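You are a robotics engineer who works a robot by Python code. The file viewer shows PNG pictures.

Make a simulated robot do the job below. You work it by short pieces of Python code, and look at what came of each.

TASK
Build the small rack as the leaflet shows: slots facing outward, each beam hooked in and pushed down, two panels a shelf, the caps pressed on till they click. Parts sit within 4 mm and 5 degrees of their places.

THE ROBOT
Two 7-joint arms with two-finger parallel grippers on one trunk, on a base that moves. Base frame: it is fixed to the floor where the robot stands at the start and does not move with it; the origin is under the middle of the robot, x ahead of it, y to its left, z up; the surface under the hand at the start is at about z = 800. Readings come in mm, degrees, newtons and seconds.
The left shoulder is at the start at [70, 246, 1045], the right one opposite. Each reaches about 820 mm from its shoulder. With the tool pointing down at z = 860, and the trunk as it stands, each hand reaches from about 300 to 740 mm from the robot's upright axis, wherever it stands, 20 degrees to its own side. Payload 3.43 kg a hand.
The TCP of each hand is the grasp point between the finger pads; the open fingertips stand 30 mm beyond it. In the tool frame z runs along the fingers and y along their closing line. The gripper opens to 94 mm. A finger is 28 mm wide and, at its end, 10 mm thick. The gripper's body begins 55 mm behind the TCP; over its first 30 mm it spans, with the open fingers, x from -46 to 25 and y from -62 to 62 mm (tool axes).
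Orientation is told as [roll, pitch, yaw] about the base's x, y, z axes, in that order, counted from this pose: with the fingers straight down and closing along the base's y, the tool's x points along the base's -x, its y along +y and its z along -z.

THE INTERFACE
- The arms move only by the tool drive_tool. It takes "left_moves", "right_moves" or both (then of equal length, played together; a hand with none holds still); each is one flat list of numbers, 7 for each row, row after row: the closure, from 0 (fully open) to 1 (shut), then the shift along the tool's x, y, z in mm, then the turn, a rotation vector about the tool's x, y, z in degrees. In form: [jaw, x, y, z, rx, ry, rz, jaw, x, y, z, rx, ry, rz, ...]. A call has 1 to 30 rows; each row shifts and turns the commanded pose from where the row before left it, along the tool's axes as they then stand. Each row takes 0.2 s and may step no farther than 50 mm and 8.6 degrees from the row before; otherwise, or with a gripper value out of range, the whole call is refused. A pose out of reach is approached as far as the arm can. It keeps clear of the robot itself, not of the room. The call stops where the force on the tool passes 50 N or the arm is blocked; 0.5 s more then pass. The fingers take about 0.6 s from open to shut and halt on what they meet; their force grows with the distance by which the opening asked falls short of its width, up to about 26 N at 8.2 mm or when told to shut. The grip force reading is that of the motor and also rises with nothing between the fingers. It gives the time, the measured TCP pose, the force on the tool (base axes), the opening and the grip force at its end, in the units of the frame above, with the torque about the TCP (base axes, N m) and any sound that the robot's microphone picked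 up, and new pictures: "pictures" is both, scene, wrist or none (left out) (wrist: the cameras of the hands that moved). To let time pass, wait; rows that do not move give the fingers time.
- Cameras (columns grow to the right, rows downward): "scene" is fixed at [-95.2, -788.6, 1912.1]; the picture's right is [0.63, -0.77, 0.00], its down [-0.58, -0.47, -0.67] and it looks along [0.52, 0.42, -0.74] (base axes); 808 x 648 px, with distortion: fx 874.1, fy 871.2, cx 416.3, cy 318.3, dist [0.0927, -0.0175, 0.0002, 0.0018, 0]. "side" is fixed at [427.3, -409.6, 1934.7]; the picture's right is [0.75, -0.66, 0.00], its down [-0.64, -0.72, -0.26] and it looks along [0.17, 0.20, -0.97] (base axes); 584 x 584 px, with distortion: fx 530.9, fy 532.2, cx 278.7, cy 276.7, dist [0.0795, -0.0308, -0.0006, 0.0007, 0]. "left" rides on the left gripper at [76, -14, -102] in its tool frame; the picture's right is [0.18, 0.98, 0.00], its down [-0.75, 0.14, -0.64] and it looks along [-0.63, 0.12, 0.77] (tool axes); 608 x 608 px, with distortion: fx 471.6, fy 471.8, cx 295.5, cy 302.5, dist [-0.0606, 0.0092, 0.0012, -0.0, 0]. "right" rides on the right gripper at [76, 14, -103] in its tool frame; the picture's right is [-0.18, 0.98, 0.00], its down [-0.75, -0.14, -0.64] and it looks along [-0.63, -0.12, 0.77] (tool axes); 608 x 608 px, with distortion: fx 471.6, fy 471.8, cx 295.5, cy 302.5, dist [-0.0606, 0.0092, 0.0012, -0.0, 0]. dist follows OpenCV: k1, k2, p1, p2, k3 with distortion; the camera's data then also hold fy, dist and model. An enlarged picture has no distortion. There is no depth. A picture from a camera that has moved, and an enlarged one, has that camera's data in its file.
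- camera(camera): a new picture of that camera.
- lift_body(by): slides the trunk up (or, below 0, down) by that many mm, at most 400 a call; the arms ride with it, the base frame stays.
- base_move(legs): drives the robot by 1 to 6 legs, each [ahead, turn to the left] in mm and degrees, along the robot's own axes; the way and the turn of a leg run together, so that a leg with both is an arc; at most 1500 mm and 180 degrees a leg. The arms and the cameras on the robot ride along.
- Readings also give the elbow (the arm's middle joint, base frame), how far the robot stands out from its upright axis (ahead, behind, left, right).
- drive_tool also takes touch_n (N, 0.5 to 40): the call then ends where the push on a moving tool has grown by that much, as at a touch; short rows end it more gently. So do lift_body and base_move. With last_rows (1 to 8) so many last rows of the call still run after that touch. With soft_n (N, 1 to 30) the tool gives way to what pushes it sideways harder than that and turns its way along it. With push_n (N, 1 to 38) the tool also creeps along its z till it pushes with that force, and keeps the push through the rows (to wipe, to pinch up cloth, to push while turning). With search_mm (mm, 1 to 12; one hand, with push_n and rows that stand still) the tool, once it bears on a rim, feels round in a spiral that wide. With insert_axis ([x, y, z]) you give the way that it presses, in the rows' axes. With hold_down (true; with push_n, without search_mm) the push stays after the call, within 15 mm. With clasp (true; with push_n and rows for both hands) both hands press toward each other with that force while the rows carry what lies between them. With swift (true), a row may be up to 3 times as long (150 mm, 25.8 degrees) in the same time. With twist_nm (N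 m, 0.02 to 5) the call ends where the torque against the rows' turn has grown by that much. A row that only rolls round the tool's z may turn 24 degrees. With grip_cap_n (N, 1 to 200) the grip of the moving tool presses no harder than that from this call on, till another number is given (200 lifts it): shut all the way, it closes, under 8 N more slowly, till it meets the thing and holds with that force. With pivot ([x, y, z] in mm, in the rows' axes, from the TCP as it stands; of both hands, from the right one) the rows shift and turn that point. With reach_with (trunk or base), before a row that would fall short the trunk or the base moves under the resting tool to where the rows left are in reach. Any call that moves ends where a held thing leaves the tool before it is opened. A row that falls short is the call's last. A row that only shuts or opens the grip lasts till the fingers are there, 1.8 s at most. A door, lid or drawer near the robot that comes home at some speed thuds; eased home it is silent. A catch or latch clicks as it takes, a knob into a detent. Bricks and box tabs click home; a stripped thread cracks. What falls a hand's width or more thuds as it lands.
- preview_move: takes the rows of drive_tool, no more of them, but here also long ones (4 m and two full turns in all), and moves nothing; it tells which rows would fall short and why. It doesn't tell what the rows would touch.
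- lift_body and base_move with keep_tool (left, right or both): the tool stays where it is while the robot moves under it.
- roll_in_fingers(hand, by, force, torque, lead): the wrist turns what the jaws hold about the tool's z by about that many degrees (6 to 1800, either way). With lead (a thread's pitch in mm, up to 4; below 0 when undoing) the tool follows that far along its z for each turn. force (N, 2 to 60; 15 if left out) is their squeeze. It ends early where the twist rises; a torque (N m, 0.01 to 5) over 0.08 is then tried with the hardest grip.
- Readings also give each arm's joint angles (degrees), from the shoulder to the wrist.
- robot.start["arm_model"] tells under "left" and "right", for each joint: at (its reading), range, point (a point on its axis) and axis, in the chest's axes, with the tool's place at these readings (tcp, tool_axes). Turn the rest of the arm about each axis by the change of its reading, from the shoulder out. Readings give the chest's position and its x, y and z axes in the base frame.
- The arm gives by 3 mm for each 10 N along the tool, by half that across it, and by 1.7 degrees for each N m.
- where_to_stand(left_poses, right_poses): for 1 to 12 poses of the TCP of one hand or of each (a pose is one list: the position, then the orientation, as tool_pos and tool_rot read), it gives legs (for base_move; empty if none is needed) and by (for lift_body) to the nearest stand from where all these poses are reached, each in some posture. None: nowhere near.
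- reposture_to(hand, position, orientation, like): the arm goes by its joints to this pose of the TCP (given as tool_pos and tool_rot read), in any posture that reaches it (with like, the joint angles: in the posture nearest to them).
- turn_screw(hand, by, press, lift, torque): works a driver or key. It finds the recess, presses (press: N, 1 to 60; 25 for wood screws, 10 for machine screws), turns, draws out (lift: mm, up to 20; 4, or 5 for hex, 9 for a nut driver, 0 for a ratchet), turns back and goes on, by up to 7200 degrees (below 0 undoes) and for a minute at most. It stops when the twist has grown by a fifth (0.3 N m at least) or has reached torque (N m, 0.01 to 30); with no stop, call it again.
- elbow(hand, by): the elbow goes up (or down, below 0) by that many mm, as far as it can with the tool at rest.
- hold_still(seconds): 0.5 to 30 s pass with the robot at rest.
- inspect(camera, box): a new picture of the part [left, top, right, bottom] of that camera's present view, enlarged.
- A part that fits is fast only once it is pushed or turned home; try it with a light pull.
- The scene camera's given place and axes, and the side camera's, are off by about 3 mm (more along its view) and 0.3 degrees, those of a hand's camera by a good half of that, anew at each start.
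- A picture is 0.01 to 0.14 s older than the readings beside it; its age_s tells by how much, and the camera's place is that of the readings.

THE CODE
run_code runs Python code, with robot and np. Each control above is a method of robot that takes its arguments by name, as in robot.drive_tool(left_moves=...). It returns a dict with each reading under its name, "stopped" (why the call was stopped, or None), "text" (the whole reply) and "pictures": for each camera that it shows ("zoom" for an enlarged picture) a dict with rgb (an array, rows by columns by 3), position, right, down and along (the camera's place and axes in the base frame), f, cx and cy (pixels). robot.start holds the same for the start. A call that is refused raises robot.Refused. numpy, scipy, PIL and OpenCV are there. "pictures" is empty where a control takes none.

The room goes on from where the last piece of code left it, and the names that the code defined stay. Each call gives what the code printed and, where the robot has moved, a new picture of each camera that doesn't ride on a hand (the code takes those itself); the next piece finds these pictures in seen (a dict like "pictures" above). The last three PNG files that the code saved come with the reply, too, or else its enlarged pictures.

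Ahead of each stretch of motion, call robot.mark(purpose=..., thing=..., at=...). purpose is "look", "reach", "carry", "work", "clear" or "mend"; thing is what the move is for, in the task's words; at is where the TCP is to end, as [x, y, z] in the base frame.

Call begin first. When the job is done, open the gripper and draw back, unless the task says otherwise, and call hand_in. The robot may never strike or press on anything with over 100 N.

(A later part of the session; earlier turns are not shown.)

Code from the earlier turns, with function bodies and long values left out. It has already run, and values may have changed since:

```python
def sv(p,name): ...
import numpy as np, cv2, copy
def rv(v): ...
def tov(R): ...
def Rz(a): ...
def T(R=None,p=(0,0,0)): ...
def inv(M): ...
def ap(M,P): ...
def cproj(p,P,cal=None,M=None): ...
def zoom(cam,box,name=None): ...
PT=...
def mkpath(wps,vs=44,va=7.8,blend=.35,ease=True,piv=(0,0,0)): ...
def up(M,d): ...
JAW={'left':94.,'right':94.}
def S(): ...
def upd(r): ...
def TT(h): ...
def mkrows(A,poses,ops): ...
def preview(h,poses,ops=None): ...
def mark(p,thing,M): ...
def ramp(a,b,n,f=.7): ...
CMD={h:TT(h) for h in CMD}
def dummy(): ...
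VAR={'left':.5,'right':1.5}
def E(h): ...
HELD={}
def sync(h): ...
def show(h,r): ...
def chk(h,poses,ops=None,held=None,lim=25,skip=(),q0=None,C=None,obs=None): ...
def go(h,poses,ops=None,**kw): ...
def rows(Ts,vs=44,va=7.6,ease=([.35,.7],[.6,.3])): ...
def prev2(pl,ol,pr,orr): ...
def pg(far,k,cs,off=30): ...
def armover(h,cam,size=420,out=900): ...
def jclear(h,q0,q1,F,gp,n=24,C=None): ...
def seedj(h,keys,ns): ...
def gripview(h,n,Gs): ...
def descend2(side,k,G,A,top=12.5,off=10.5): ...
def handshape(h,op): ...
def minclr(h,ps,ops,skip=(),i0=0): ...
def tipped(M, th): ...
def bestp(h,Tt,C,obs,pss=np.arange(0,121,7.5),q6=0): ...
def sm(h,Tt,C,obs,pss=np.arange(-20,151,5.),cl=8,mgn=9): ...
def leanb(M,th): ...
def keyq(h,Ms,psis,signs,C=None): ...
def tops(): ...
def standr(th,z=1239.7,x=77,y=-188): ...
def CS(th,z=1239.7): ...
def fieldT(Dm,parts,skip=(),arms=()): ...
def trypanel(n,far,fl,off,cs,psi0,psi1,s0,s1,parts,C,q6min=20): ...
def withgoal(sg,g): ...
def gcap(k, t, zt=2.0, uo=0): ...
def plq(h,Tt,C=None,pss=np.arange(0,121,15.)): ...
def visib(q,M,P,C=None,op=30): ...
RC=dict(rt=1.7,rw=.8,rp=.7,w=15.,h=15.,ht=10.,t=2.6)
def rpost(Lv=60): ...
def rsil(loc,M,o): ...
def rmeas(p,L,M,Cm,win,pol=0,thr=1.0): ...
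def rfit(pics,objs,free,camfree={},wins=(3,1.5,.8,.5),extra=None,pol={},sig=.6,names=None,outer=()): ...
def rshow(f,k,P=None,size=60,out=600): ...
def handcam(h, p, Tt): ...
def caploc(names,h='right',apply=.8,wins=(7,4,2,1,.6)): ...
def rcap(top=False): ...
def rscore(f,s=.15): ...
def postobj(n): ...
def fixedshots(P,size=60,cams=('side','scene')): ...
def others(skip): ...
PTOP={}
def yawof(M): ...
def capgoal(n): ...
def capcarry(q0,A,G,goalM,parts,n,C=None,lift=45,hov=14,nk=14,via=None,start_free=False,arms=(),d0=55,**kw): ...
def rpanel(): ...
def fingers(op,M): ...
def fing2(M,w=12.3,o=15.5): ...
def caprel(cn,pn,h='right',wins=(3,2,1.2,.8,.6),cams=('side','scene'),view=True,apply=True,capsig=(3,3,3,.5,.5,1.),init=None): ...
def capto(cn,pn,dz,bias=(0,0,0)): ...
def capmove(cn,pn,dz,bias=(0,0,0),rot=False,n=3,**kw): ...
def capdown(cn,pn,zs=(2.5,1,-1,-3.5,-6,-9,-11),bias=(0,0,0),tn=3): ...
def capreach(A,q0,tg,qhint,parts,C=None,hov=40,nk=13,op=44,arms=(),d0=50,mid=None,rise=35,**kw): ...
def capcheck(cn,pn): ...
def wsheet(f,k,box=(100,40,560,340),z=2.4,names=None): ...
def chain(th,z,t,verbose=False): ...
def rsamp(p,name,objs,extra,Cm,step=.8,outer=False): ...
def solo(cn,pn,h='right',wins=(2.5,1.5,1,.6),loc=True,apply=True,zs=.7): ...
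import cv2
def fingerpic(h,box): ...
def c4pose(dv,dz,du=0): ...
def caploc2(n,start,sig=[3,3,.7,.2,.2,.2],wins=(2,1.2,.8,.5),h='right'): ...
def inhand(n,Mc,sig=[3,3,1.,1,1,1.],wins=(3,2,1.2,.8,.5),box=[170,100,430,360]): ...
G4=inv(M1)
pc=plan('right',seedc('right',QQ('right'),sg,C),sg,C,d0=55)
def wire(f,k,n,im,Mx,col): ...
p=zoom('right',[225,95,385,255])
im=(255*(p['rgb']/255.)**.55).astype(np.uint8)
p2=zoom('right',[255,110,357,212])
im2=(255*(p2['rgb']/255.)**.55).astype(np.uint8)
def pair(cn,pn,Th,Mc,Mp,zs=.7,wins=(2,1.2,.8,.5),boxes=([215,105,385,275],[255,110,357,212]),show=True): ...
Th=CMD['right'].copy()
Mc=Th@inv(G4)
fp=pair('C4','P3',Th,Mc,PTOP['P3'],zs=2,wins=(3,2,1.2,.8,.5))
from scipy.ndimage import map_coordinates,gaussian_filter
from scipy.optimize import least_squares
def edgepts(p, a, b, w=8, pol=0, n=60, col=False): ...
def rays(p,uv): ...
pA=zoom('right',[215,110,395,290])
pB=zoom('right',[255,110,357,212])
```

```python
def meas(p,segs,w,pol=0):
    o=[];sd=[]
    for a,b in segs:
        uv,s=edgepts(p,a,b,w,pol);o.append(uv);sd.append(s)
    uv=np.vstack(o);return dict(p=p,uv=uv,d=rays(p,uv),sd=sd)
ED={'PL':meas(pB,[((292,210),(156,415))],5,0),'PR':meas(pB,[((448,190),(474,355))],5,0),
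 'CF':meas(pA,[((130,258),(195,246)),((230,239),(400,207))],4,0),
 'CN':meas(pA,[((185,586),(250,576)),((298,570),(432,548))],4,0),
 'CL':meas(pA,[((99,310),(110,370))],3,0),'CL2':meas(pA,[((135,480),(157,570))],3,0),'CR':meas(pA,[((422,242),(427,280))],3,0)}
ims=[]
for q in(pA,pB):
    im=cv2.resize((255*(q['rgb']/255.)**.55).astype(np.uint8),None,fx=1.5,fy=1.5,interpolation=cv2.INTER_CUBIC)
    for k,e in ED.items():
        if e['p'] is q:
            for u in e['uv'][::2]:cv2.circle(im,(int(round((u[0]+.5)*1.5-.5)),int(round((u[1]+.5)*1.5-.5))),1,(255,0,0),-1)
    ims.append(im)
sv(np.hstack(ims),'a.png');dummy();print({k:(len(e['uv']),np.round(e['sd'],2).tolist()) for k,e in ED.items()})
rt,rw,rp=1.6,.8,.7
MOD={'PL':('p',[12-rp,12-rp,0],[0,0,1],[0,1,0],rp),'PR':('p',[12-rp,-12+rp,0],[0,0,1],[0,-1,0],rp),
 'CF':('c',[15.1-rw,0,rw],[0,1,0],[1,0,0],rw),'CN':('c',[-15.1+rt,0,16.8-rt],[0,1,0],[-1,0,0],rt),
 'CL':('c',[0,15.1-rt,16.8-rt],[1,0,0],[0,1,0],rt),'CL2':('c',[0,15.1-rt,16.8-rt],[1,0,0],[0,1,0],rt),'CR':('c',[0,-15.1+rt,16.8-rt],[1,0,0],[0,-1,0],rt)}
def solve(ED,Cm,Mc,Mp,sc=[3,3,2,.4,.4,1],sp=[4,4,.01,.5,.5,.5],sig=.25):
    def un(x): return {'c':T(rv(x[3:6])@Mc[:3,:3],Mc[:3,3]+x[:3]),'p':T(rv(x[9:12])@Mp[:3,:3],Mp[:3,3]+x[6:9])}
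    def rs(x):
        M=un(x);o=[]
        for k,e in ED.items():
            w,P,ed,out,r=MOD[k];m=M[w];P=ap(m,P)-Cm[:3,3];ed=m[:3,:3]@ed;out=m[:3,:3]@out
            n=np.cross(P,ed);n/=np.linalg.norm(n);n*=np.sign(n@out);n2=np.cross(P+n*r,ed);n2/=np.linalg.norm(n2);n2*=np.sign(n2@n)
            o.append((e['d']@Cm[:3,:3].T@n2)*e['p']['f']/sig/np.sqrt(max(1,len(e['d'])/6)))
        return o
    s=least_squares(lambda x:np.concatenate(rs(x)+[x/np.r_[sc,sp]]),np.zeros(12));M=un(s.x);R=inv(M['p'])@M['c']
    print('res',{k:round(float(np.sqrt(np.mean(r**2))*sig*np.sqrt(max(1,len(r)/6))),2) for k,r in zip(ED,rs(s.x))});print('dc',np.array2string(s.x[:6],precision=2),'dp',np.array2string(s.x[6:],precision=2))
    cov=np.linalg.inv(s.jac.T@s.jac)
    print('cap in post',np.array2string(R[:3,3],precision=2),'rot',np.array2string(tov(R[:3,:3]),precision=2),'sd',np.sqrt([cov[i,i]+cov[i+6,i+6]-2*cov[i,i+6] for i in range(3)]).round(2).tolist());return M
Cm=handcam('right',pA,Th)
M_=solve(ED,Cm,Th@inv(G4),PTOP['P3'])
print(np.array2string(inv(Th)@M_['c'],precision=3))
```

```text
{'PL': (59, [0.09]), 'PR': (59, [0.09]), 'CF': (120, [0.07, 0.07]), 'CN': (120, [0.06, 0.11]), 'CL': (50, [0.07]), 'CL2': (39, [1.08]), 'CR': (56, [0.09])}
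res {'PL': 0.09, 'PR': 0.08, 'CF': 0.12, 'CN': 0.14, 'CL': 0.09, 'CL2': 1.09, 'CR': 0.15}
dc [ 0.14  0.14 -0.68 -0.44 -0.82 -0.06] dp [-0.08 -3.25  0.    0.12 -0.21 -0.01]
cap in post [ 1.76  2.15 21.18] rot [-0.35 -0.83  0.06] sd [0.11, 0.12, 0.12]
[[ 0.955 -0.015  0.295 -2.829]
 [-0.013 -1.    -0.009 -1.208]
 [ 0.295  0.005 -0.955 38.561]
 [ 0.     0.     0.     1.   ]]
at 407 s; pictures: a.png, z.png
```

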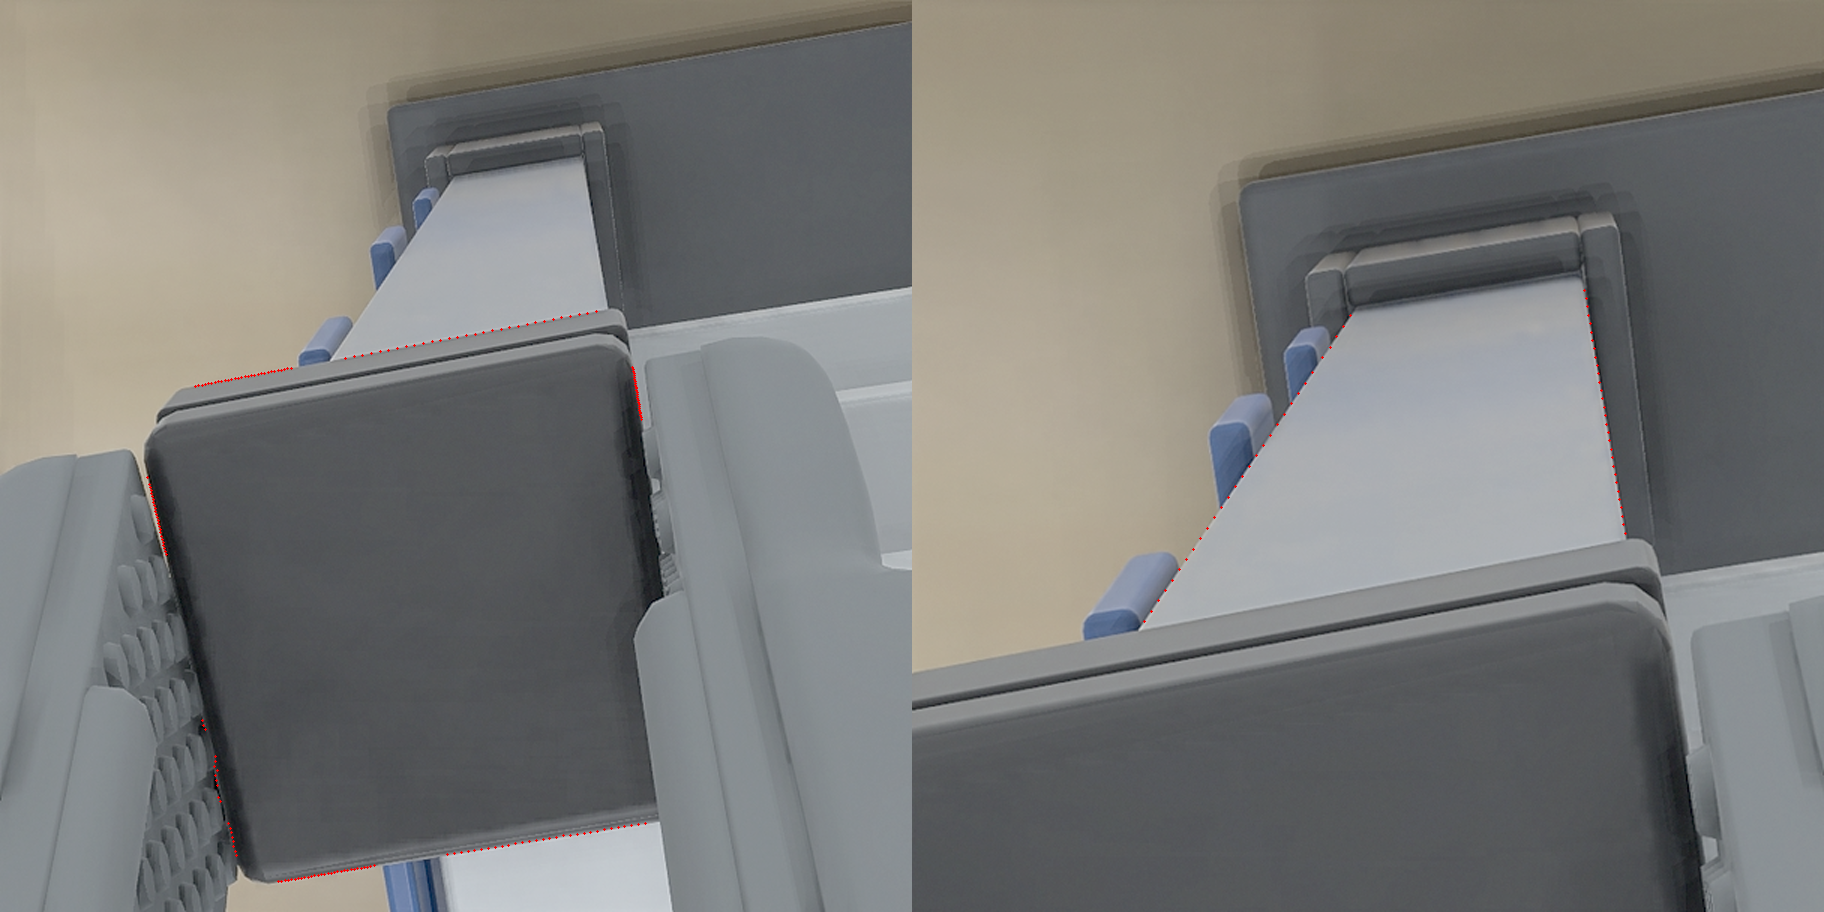

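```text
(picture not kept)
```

```python
ED.pop('CL2');M_=solve(ED,Cm,Th@inv(G4),PTOP['P3'])
G4=inv(inv(Th)@M_['c']);print(np.array2string(inv(G4),precision=3))
Th2=PTOP['P3']@inv(M_['p'])@Th;Th2=T(CMD['right'][:3,:3],Th2[:3,3]-[0,0,.8])
print(Th2[:3,3],TT('right')[:3,3])
CMD['right']=Th2.copy();VAR['right']=.3;HELD['right']=('C4',G4);sync('right');print(PT['C4'][1][:3,3]-PTOP['P3'][:3,3])
r=capmove('C4','P3',4.5,touch_n=3)
pA=zoom('right',[215,110,395,290]);pB=zoom('right',[255,110,357,212])
sv(np.hstack([(255*(q['rgb']/255.)**.55).astype(np.uint8) for q in(pA,pB)]),'a.png');dummy()
```

```text
res {'PL': 0.09, 'PR': 0.08, 'CF': 0.09, 'CN': 0.14, 'CL': 0.11, 'CR': 0.17}
dc [ 0.13  0.18 -0.69 -0.33 -0.79 -0.12] dp [-0.08 -3.25  0.    0.12 -0.21 -0.01]
cap in post [ 1.75  2.19 21.17] rot [-0.23 -0.81  0.01] sd [0.11, 0.13, 0.12]
[[ 0.955 -0.013  0.295 -2.839]
 [-0.012 -1.    -0.007 -1.248]
 [ 0.295  0.003 -0.955 38.572]
 [ 0.     0.     0.     1.   ]]
[ 838.1  -26.1 1185.8] [ 839.6  -24.9 1184.9]
[ 1.8  2.4 20.4]
t 408.0 right stop: None pos [ 836.6  -29.2 1167.1] F [ 0.1  0.6 -0.4] M [ 0.04 -0.01  0.01] op 29.8 grip 26.1 q [117.  27.  60.  44.  75. 100.  17.] psi 64
   err [ 0.3 -0.7 -2.8] [ 0.25 -0.02  0.23]
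at 408 s; pictures: scene, side, a.png, z.png
```

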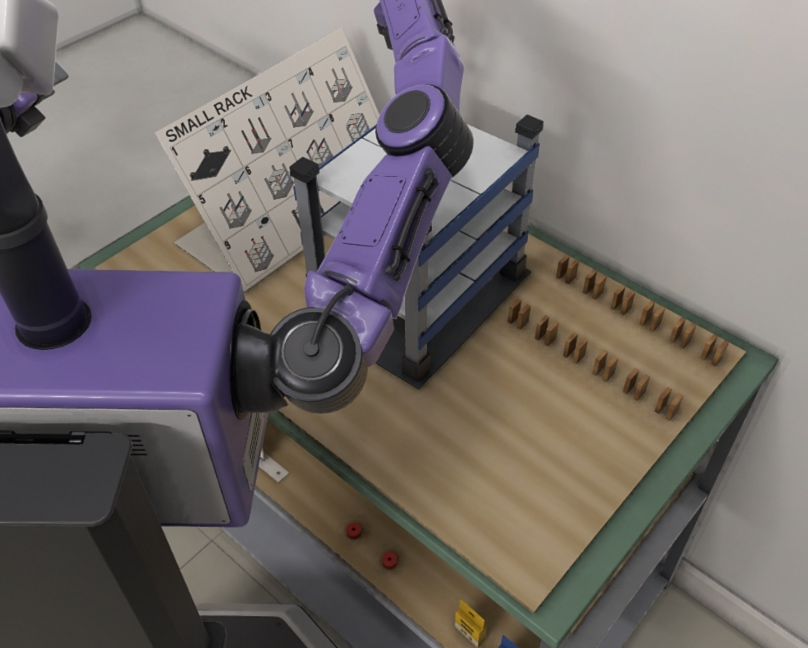

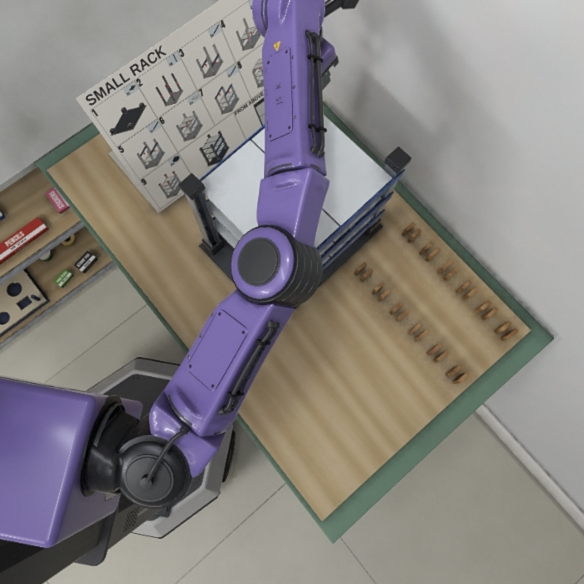

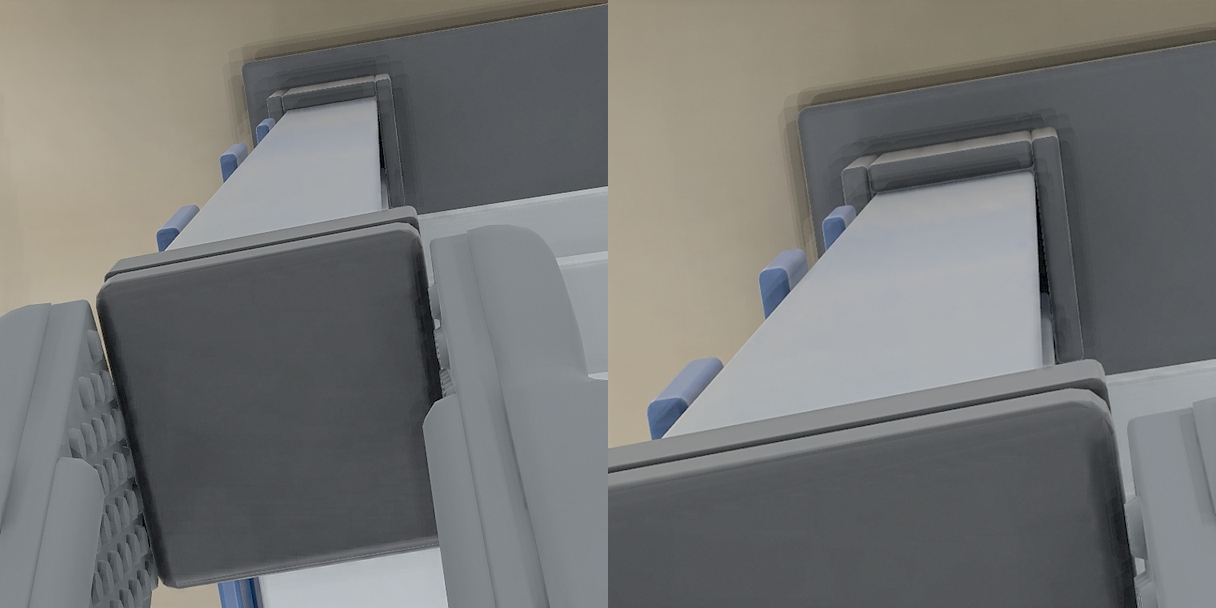

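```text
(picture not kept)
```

```python
def capedges(pA):
    return {'CF':meas(pA,[((130,258),(150,254)),((175,250),(370,213))],4,0),'CN':meas(pA,[((185,586),(215,582)),((268,575),(432,548))],4,0),'CL':meas(pA,[((99,310),(110,370))],3,0),'CR':meas(pA,[((422,242),(427,280))],3,0)}
def showED(ED,qs):
    ims=[]
    for q in qs:
        im=cv2.resize((255*(q['rgb']/255.)**.55).astype(np.uint8),None,fx=1.5,fy=1.5,interpolation=cv2.INTER_CUBIC)
        for k,e in ED.items():
            if e['p'] is q:
                for u in e['uv'][::2]:cv2.circle(im,(int(round((u[0]+.5)*1.5-.5)),int(round((u[1]+.5)*1.5-.5))),1,(255,0,0),-1)
        ims.append(im)
    sv(np.hstack(ims),'a.png');dummy();print({k:(len(e['uv']),np.round(e['sd'],2).tolist()) for k,e in ED.items()})
ED=capedges(pA);ED['PL']=meas(pB,[((263,200),(62,430))],5,0);ED['PR']=meas(pB,[((426,180),(433,360))],4,-1)
ED['PR2']=meas(pB,[((426,180),(430,285))],4,-1)
showED(ED,(pA,pB))
Th=CMD['right'].copy();Th[2,3]-=1.5;Cm=handcam('right',pA,Th)
MOD['PR']=('p',[10.3,-11.3,0],[0,0,1],[0,-1,0],rp);MOD['PR2']=MOD['PR']
M_=solve({k:v for k,v in ED.items() if k!='PR2'},Cm,Th@inv(G4),PTOP['P3'],sc=[1,1,1,.3,.3,.5])
M_=solve({k:v for k,v in ED.items() if k!='PR'},Cm,Th@inv(G4),PTOP['P3'],sc=[1,1,1,.3,.3,.5])
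print('camera in post',ap(inv(M_['p']),Cm[:3,3]))
```

```text
{'CF': (120, [0.07, 0.06]), 'CN': (119, [0.05, 0.12]), 'CL': (50, [0.07]), 'CR': (54, [0.09]), 'PL': (59, [0.1]), 'PR': (58, [0.14]), 'PR2': (58, [0.1])}
res {'CF': 0.09, 'CN': 0.11, 'CL': 0.1, 'CR': 0.15, 'PL': 0.09, 'PR': 0.14}
dc [ 0.93  0.49 -0.34 -0.04 -0.22 -0.01] dp [ 2.46  1.13 -0.   -0.12 -0.31 -0.  ]
cap in post [-1.56 -0.55  2.66] rot [-0.04 -0.95 -0.01] sd [0.12, 0.13, 0.11]
res {'CF': 0.09, 'CN': 0.11, 'CL': 0.1, 'CR': 0.15, 'PL': 0.09, 'PR2': 0.09}
dc [ 0.93  0.49 -0.34 -0.04 -0.22 -0.01] dp [ 2.5   1.08 -0.   -0.1  -0.29 -0.  ]
cap in post [-1.6  -0.5   2.66] rot [-0.06 -0.97 -0.01] sd [0.12, 0.13, 0.11]
camera in post [ 31.2 -14.4 162.4]
at 408 s; pictures: a.png, z.png
```

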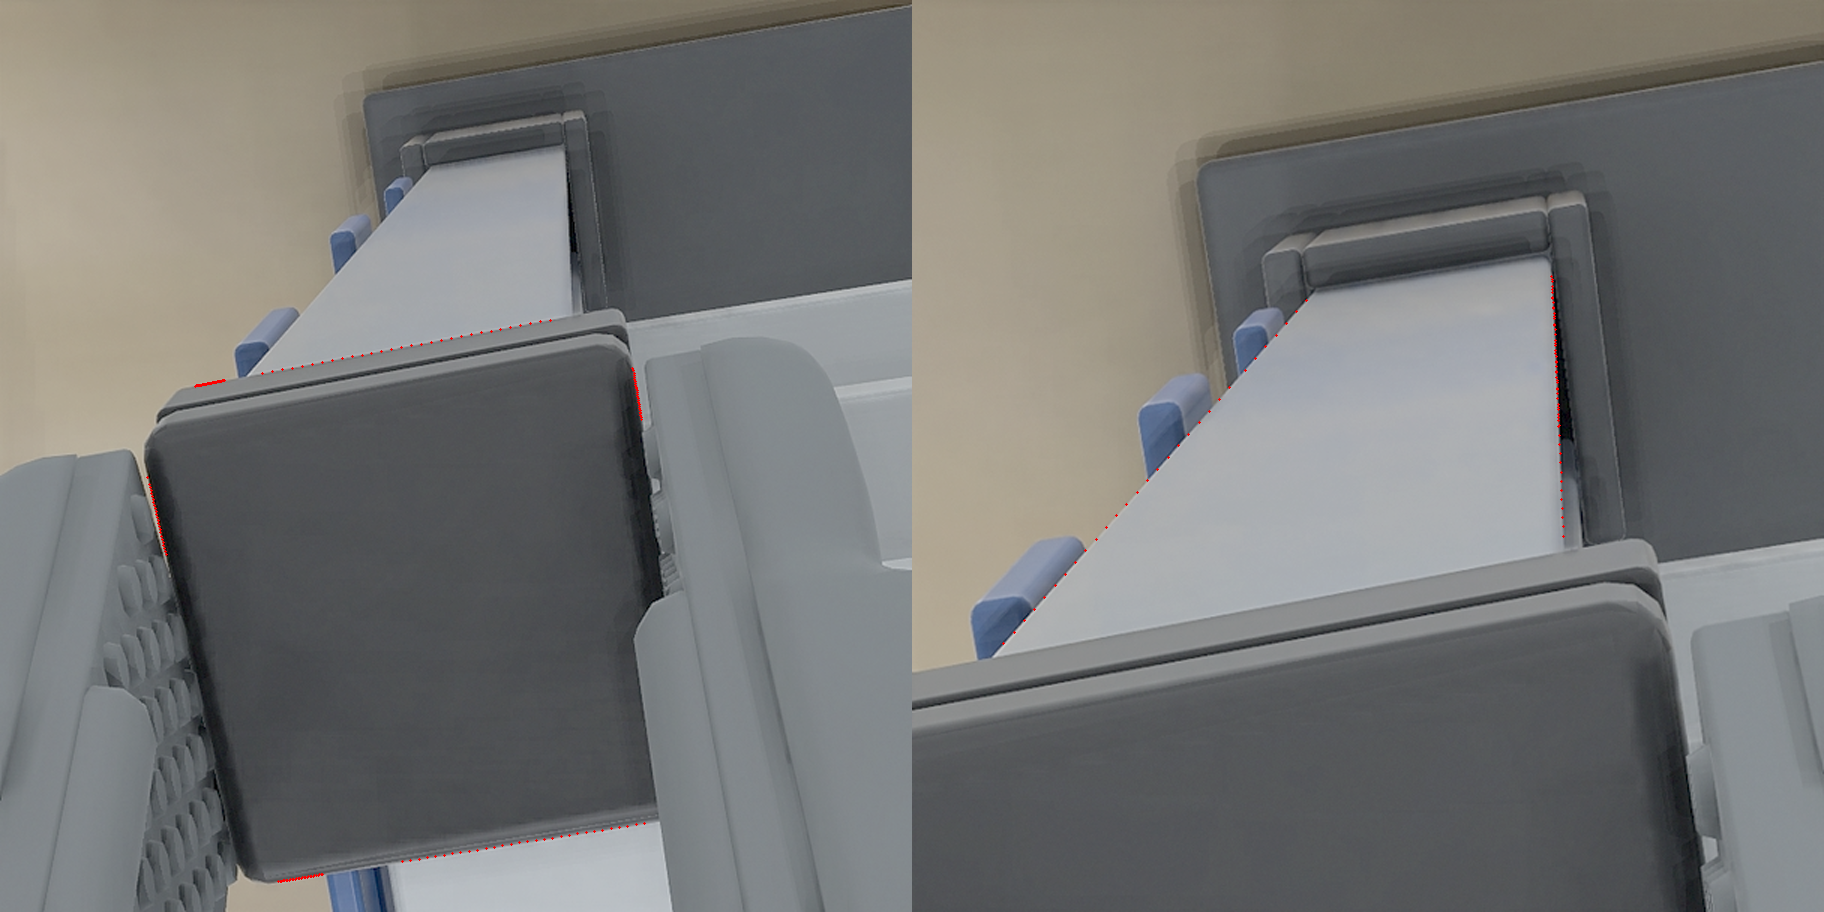

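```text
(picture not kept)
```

```python
Rr=inv(M_['p'])@M_['c'];Rr[:3,3]=[-1.58,-.53,2.7]
Mcap=PTOP['P3']@Rr;A=E('right');Th=up(A,Mcap[:3,3]-(A@inv(G4))[:3,3]);CMD['right']=Th;sync('right');print(PT['C4'][1][:3,3]-PTOP['P3'][:3,3])
mark('work','cap',up(Th,PTOP['P3'][:3,3]-PT['C4'][1][:3,3]-[0,0,8.5]))
r=capdown('C4','P3',zs=(2.4,1,-1,-3.5,-6,-8,-10))
print([l for l in r['text'].split('\n') if 'sound' in l.lower() or 'snap' in l.lower()])
pA=zoom('right',[215,110,395,290]);pB=zoom('right',[255,110,357,212])
sv(np.hstack([(255*(q['rgb']/255.)**.55).astype(np.uint8) for q in(pA,pB)]),'a.png');dummy()
```

```text
[-1.5 -0.6  2.7]
t 410.0 right stop: stopped in row 7 (right hand): the force on the tool changed by as much as was asked; the commanded pose now lies on the row's line, as far along as the tool got pos [ 838.2  -26.4 1157.3] F [-0.5  0.1 -1.5] M [0.   0.2  0.02] op 29.8 grip 26.0 q [116.  27.  60.  44.  75.  99.  17.] psi 64
   >> heard: snap
   >> stopped in row 7 (right hand): the force on the tool changed by as much as was asked; the commanded pose now lies on the row's line, as far along as the tool got
   err [1.9 2.1 1.9] [0.04 0.37 0.16]
['heard: snap']
at 410 s; pictures: scene, side, a.png, z.png
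```

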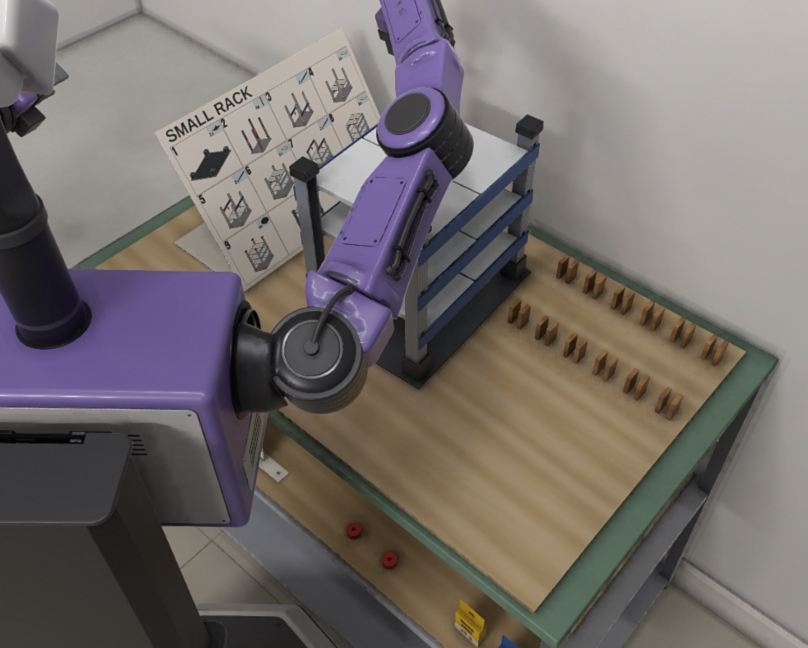

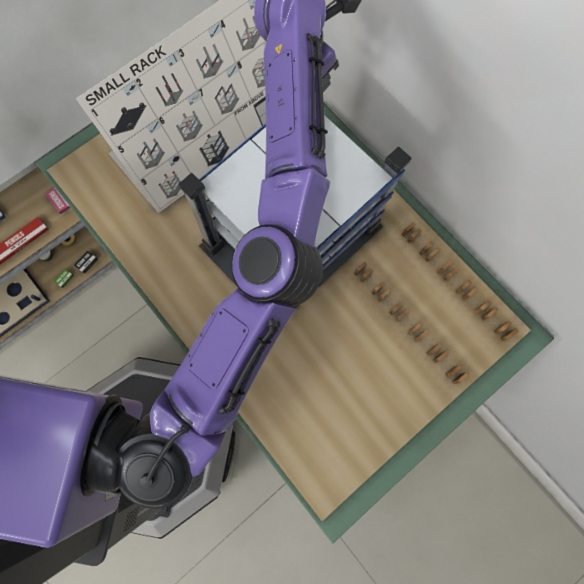

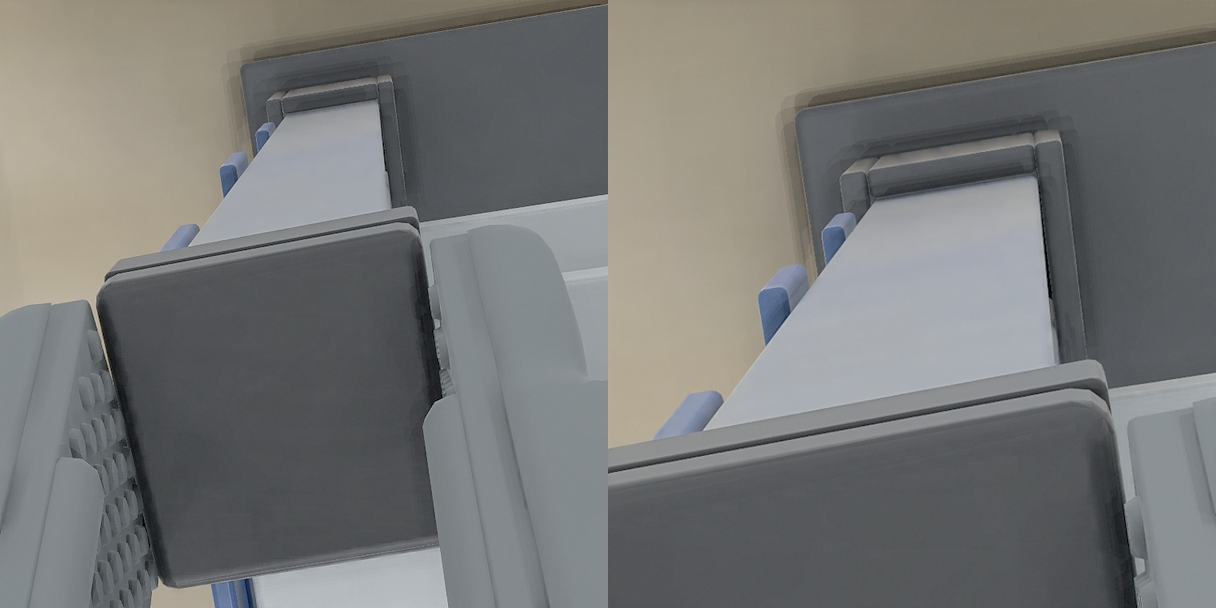

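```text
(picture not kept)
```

```python
A=E('right')
r=go('right',[up(A,-z) for z in (2,4,6,8,10)],0,touch_n=12)
A=TT('right');CMD['right']=A.copy()
HELD.pop('right');PT['C4']=('cap',T(Rz(yawof(PTOP['P3'])),PTOP['P3'][:3,3]-[0,0,8.5]))
R0=A[:3,:3]
wps=[A,up(A,[-8,0,45]),T(R0,[770,-130,1245]),T(Rz(-15)@R0,[640,-330,1240]),T(Rz(-30)@R0,[520,-470,1190])]
ps=mkpath(wps);ops=list(ramp(48,70,len(ps)))
print(len(ps),np.round(ops))
qs=chk('right',ps,ops)
print(minclr('right',ps,ops,i0=2))
for q,M in zip(qs,ps):print(np.round(M[:3,3]),np.round(q))
print(preview('right',ps,ops))
```

```text
t 411.6 right stop: stopped in row 5 (right hand): the force on the tool changed by as much as was asked; the commanded pose now lies on the row's line, as far along as the tool got pos [ 837.8  -26.4 1157.3] F [-0.1  1.2  0.8] M [-0.04  0.18  0.02] op 29.8 grip 25.7 q [116.  27.  60.  44.  75.  99.  17.] psi 64
   >> stopped in row 5 (right hand): the force on the tool changed by as much as was asked; the commanded pose now lies on the row's line, as far along as the tool got
   err [-0.4  0.  10. ] [ 0.01 -0.1  -0.  ]
16 [50. 52. 54. 56. 58. 60. 62. 64. 66. 68. 70. 70. 70. 70. 70. 70.]
rows 16 margin (-211, 'short') maxstep 18 min|q6| 101
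Traceback (most recent call last):
  File "code349", line 10, in <module>
    qs=chk('right',ps,ops)
  File "code39", line 13, in chk
    return checkpath(h,poses,C,ops,OBS() if obs is None else obs,held[0] if held else None,held[1] if held else None,skip=skip,lim=lim,qs=qs)
  File "code27", line 9, in checkpath
    L_=[('hand',c) for c in clear_hand(h,Tt,ops[i],obs,skip=tuple(skip)+((held,) if held else ()),far=lim+5)]
                            ~~~~~~~~~~^^^^^^^^^^^^^^^^^^^^^^^^^^^^^^^^^^^^^^^^^^^^^^^^^^^^^^^^^^^^^^^^^^^^^^
TypeError: edgepts() missing 1 required positional argument: 'b'
at 412 s; pictures: scene, side
```

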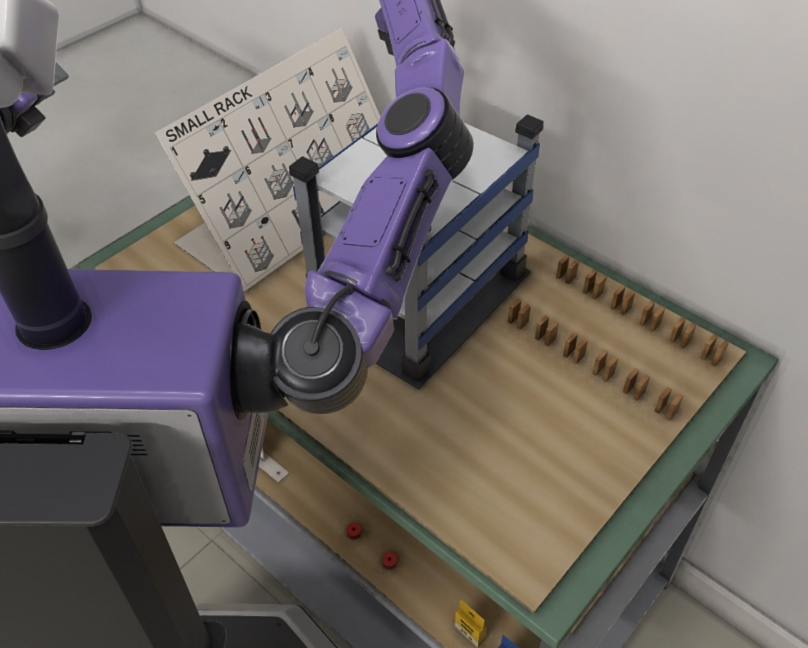

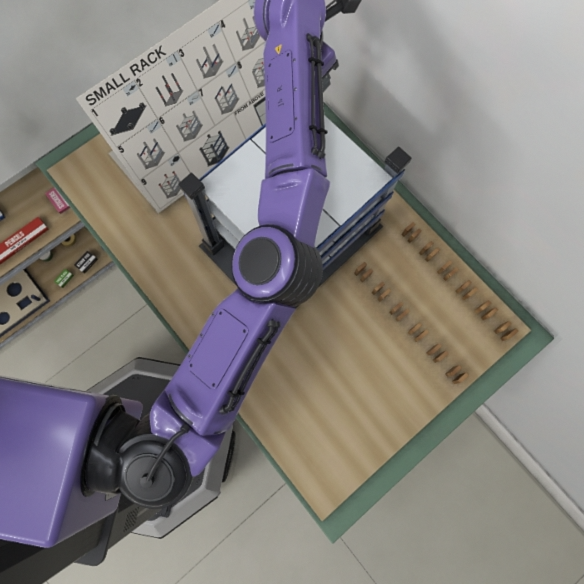

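```python
import types,linecache,gc
def names(co):
    s=set(co.co_names)
    for c in co.co_consts:
        if isinstance(c,types.CodeType): s|=names(c)
    return s
mine={'edgepts','meas','rays','solve','pair','inhand','MOD','ED','wire','c4pose','fingerpic','showED','capedges','rt','rw','rp','names'}
for k,v in list(globals().items()):
    if isinstance(v,types.FunctionType) and v.__code__.co_filename.startswith('code'):
        fn=int(v.__code__.co_filename[4:]) if v.__code__.co_filename[4:].isdigit() else 0
        u=names(v.__code__)&mine
        if u and fn<322: print(k,v.__code__.co_filename,u)
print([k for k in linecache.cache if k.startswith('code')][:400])
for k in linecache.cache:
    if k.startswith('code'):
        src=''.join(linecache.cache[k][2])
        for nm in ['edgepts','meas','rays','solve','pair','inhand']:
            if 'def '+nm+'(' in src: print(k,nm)
```

```text
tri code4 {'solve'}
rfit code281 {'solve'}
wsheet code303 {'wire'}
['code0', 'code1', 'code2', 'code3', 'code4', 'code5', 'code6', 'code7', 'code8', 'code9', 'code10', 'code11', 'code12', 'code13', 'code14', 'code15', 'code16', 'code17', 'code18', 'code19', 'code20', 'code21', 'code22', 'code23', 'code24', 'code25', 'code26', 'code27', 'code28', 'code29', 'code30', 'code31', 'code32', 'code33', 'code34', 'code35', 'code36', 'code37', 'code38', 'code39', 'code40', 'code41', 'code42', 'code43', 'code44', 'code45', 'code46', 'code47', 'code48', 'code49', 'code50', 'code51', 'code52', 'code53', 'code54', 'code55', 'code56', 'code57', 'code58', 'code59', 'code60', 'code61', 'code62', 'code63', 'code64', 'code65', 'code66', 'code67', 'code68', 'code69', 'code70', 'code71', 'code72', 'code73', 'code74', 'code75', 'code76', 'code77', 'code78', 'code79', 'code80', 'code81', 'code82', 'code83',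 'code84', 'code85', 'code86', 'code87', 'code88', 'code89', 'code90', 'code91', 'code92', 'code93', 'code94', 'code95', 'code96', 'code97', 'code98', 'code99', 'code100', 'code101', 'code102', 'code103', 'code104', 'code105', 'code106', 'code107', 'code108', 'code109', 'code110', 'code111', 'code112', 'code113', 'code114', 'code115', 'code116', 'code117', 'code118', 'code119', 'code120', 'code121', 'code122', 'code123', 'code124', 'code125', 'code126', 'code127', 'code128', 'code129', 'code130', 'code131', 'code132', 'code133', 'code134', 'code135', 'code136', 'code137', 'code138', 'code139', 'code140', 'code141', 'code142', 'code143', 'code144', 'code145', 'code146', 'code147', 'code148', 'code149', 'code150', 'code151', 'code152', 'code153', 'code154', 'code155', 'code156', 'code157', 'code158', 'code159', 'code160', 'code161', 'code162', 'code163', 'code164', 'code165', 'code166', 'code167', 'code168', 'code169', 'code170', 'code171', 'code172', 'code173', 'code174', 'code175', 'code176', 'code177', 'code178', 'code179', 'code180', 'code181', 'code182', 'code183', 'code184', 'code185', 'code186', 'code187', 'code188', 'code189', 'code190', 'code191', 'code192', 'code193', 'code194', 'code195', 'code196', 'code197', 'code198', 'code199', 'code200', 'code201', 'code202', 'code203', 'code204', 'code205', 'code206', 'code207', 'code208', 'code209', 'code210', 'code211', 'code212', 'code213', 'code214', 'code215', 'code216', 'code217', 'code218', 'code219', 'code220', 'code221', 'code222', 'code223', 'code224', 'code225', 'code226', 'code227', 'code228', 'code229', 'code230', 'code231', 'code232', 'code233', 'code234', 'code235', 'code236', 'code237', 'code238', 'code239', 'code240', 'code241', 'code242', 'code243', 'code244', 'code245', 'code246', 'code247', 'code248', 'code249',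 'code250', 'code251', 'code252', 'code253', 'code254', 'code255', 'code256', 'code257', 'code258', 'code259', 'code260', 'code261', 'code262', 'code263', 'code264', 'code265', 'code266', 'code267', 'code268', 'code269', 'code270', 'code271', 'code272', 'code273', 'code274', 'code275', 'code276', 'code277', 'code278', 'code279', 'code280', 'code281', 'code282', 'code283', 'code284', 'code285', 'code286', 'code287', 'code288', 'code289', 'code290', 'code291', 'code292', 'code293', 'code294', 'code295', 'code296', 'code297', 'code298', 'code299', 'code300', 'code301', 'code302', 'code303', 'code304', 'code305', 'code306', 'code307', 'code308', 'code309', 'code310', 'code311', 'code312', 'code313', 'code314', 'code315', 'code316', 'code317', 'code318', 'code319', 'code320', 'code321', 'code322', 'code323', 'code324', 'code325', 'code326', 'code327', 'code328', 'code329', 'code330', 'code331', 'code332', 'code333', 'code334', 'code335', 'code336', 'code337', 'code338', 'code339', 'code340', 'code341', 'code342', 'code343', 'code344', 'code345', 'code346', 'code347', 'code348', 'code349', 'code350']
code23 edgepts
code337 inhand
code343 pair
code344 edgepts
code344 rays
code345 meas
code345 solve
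at 412 s; pictures: none, as the robot has not moved
```

```python
import ast
edgepts_img=edgepts
src=''.join(linecache.cache['code23'][2])
for nd in ast.parse(src).body:
    if isinstance(nd,ast.FunctionDef) and nd.name=='edgepts':
        s_=ast.get_source_segment(src,nd);print(s_);exec(s_,globals())
from scipy.spatial.transform import Rotation as Ro
def tilt(yaw,t):
    return (T(Rz(yaw))@gcap(0,t))[:3,:3]
for nm,wps in {'a':[A,up(A,[-6,0,45]),T(tilt(4,24),[830,-110,1235]),T(tilt(0,28),[790,-300,1230]),T(tilt(-8,30),[720,-480,1170])],
               'b':[A,up(A,[-6,0,45]),T(tilt(4,26),[820,-110,1235]),T(tilt(0,35),[760,-300,1230]),T(tilt(-10,40),[680,-480,1180])]}.items():
    ps=mkpath(wps);ops=list(ramp(48,70,len(ps)));print(nm,len(ps))
    qs=chk('right',ps,ops);print(minclr('right',ps,ops,i0=2));print(preview('right',ps,ops))
    globals()['ps_'+nm]=ps
```

```text
a 14
rows 14 margin (0.4, 'q1@8') maxstep 16 min|q6| 101
Traceback (most recent call last):
  File "code351", line 14, in <module>
    qs=chk('right',ps,ops);print(minclr('right',ps,ops,i0=2));print(preview('right',ps,ops))
  File "code39", line 13, in chk
    return checkpath(h,poses,C,ops,OBS() if obs is None else obs,held[0] if held else None,held[1] if held else None,skip=skip,lim=lim,qs=qs)
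  File "code27", line 9, in checkpath
    L_=[('hand',c) for c in clear_hand(h,Tt,ops[i],obs,skip=tuple(skip)+((held,) if held else ()),far=lim+5)]
                            ~~~~~~~~~~^^^^^^^^^^^^^^^^^^^^^^^^^^^^^^^^^^^^^^^^^^^^^^^^^^^^^^^^^^^^^^^^^^^^^^
TypeError: edgepts() missing 1 required positional argument: 'b'
at 412 s; pictures: none, as the robot has not moved
```

```python
i=src.index('def edgepts(')
exec(src[i:src.index('def sdf(')],globals())
for nm,wps in {'a':[A,up(A,[-6,0,45]),T(tilt(8,22),[850,-120,1235]),T(tilt(8,32),[865,-320,1225]),T(tilt(5,42),[840,-540,1130])],
               'b':[A,up(A,[-6,0,45]),T(tilt(4,26),[840,-120,1235]),T(tilt(0,42),[830,-320,1230]),T(tilt(-10,55),[770,-540,1150])],
               'c':[A,up(A,[-6,0,45]),T(tilt(4,28),[835,-120,1235]),T(tilt(-5,48),[800,-320,1230]),T(tilt(-20,60),[700,-560,1130])]}.items():
    ps=mkpath(wps);ops=list(ramp(48,70,len(ps)));print(nm,len(ps))
    qs=chk('right',ps,ops);print(minclr('right',ps,ops,i0=2));print(preview('right',ps,ops))
    globals()['ps_'+nm]=ps
```

```text
a 15
rows 15 margin (10.9, 'q1@10') maxstep 9 min|q6| 97
  hand-C4 13.1@0; hand-P3 22.2@0
  q first [117.2  25.3  59.3  42.3  75.5 101.4  15. ] last [157.5 116.6  63.3  90.5  26.6  99.6 -27.1] psi [64, 65, 68, 71, 75, 79, 85, 91, 98, 107, 116, 124, 130, 132, 134]
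(30.0, 'wall', 4)
preview: every row is in reach
True
b 15
rows 15 margin (5.8, 'q1@9') maxstep 12 min|q6| 97
  hand-C4 13.1@0; hand-P3 22.2@0
  q first [117.2  25.3  59.3  42.3  75.5 101.4  15. ] last [158.2 133.9  69.2 117.    5.6 103.1 -14.7] psi [64, 65, 68, 71, 75, 81, 87, 96, 108, 119, 127, 134, 139, 142, 144]
(37.3, 'C3', 7)
preview: every row is in reach
True
c 16
rows 16 margin (0.0, 'q2@15') maxstep 15 min|q6| 97
  hand-C4 13.0@0; hand-P3 22.0@0
  q first [117.2  25.3  59.3  42.3  75.5 101.4  15.1] last [143.3 147.   77.  132.5   3.   96.8  -0.8] psi [64, 68, 75, 88, 111, 129, 140, 140]
(30.0, 'C3', 8)
preview: every row is in reach
True
at 412 s; pictures: scene, side
```

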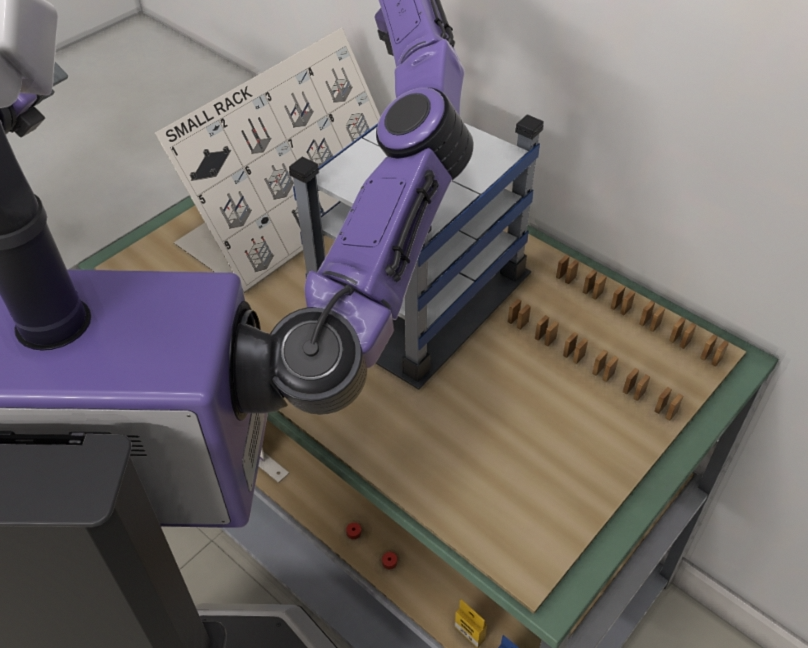

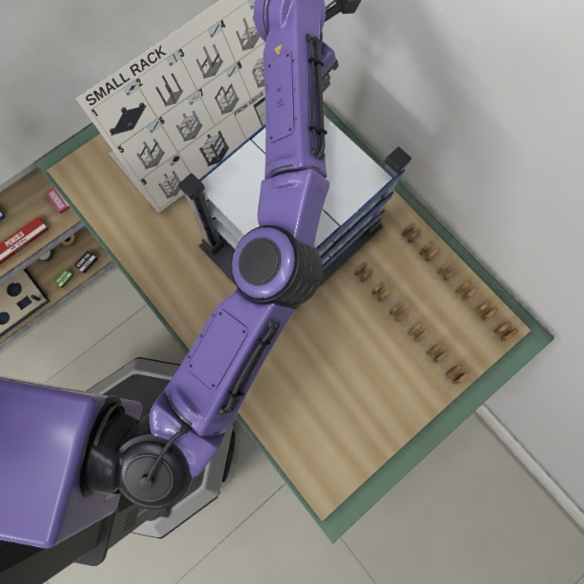

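```python
Ts=list(pc['T'])[::-1]
Ts=[A,up(A,[0,0,25])]+Ts[1:14]+[up(Ts[14],[-5,-10,25])]
ps=rows(Ts);ops=list(ramp(48,70,len(ps)))
qs=chk('right',ps,ops);print(minclr('right',ps,ops,i0=2));print(preview('right',ps,ops))
for q,M in zip(qs,ps):print(np.round(M[:3,3]),np.round(q))
```

```text
rows 16 margin (33.5, 'q1@9') maxstep 7 min|q6| 90
  hand-C4 9.7@0; hand-P3 17.3@0
  q first [116.4  25.2  59.4  41.8  75.6 100.6  15.1] last [133.9  91.2  49.2  59.5  72.5  91.8 -57.1] psi [64, 65, 72, 79, 86, 90, 91, 92]
(30.0, 'A6', 9)
preview: every row is in reach
True
[ 838.  -26. 1172.] [116.  25.  59.  42.  76. 101.  15.]
[ 837.  -29. 1203.] [118.  23.  59.  37.  76. 105.  11.]
[ 843.  -61. 1227.] [122.  28.  58.  41.  75. 106.   6.]
[ 852. -103. 1234.] [125.  35.  57.  46.  75. 105.   1.]
[ 861. -145. 1234.] [128.  41.  57.  50.  75. 105.  -4.]
[ 868. -188. 1230.] [131.  48.  56.  54.  75. 104.  -9.]
[ 873. -230. 1221.] [133.  54.  55.  57.  74. 103. -14.]
[ 876. -270. 1206.] [135.  61.  54.  60.  73. 102. -19.]
[ 877. -307. 1183.] [136.  67.  53.  63.  73. 101. -24.]
[ 877. -341. 1156.] [137.  73.  52.  65.  72.  99. -29.]
[ 877. -372. 1127.] [136.  78.  51.  65.  72.  97. -34.]
[ 876. -402. 1096.] [136.  82.  50.  65.  72.  95. -39.]
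[ 875. -432. 1065.] [134.  85.  49.  64.  74.  92. -44.]
[ 872. -465. 1036.] [133.  88.  48.  62.  75.  90. -50.]
[ 867. -489. 1029.] [134.  90.  49.  60.  73.  91. -55.]
[ 865. -501. 1027.] [134.  91.  49.  60.  72.  92. -57.]
at 412 s; pictures: scene, side
```

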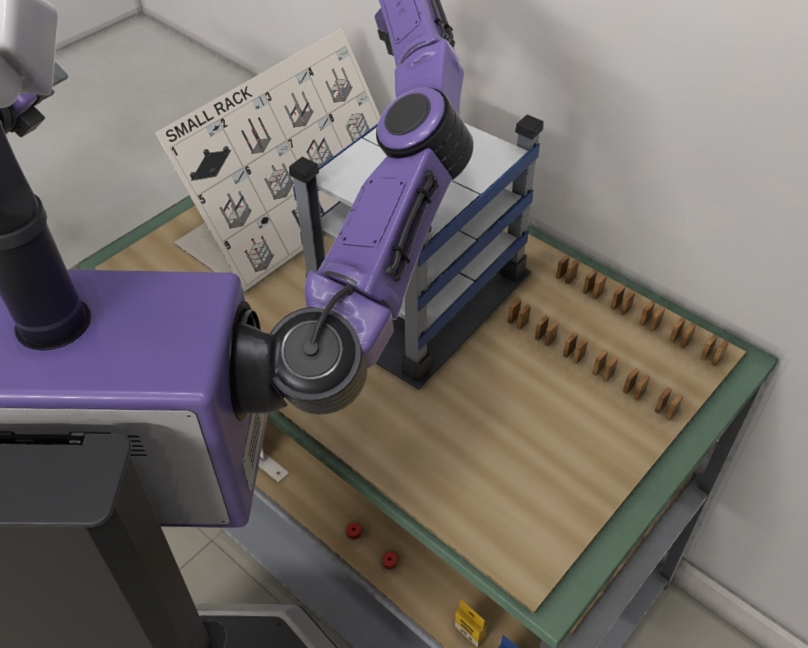

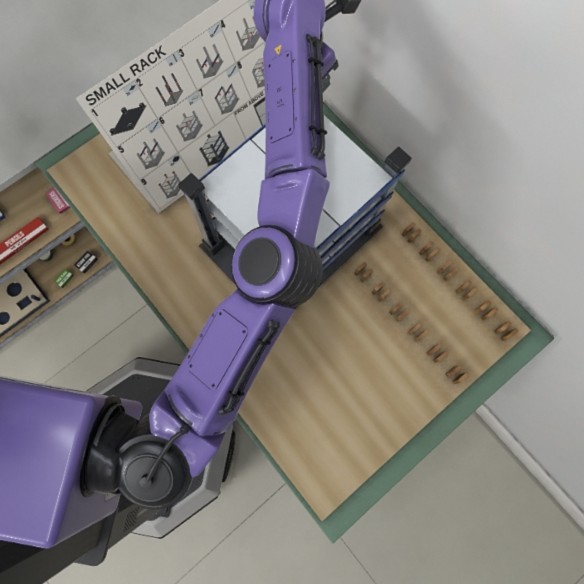

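```python
mark('clear','cap',ps[-1])
r=go('right',[A],46)
assert S()['right_opening']>42
ops=list(ramp(48,94,len(ps)));print(minclr('right',ps,ops,i0=2))
rr=mkrows(CMD['right'],ps,ops);n=len(rr)//7
ll=[]
for k in range(n): ll+=[float(max(0,(1-30/94)*(1-(k+1)/8))),0,0,0,0,0,0]
r=upd(robot.drive_tool(left_moves=ll,right_moves=rr));show('right',r);print(r['stopped'],S()['left_opening'],S()['right_opening'])
CMD['right']=TT('right');JAW['right']=94;JAW['left']=94
```

```text
t 412.5 right stop: None pos [ 839.3  -28.9 1155. ] F [-0.2  0.1  0.4] M [0.03 0.03 0.01] op 45.9 grip 0.0 q [115.  27.  60.  44.  75.  98.  17.] psi 65
   err [ 1.5 -2.5 -2.3] [  27.18    1.09 -174.6 ]
(23.9, 'C3', 8)
t 416.2 right stop: None pos [ 863.3 -506.9 1025.7] F [ 0.  -0.8  0.8] M [-0.03  0.01 -0.02] op 92.8 grip 0.0 q [135.  92.  49.  59.  72.  92. -58.] psi 94
None 94.2 92.8
at 416 s; pictures: scene, side
```

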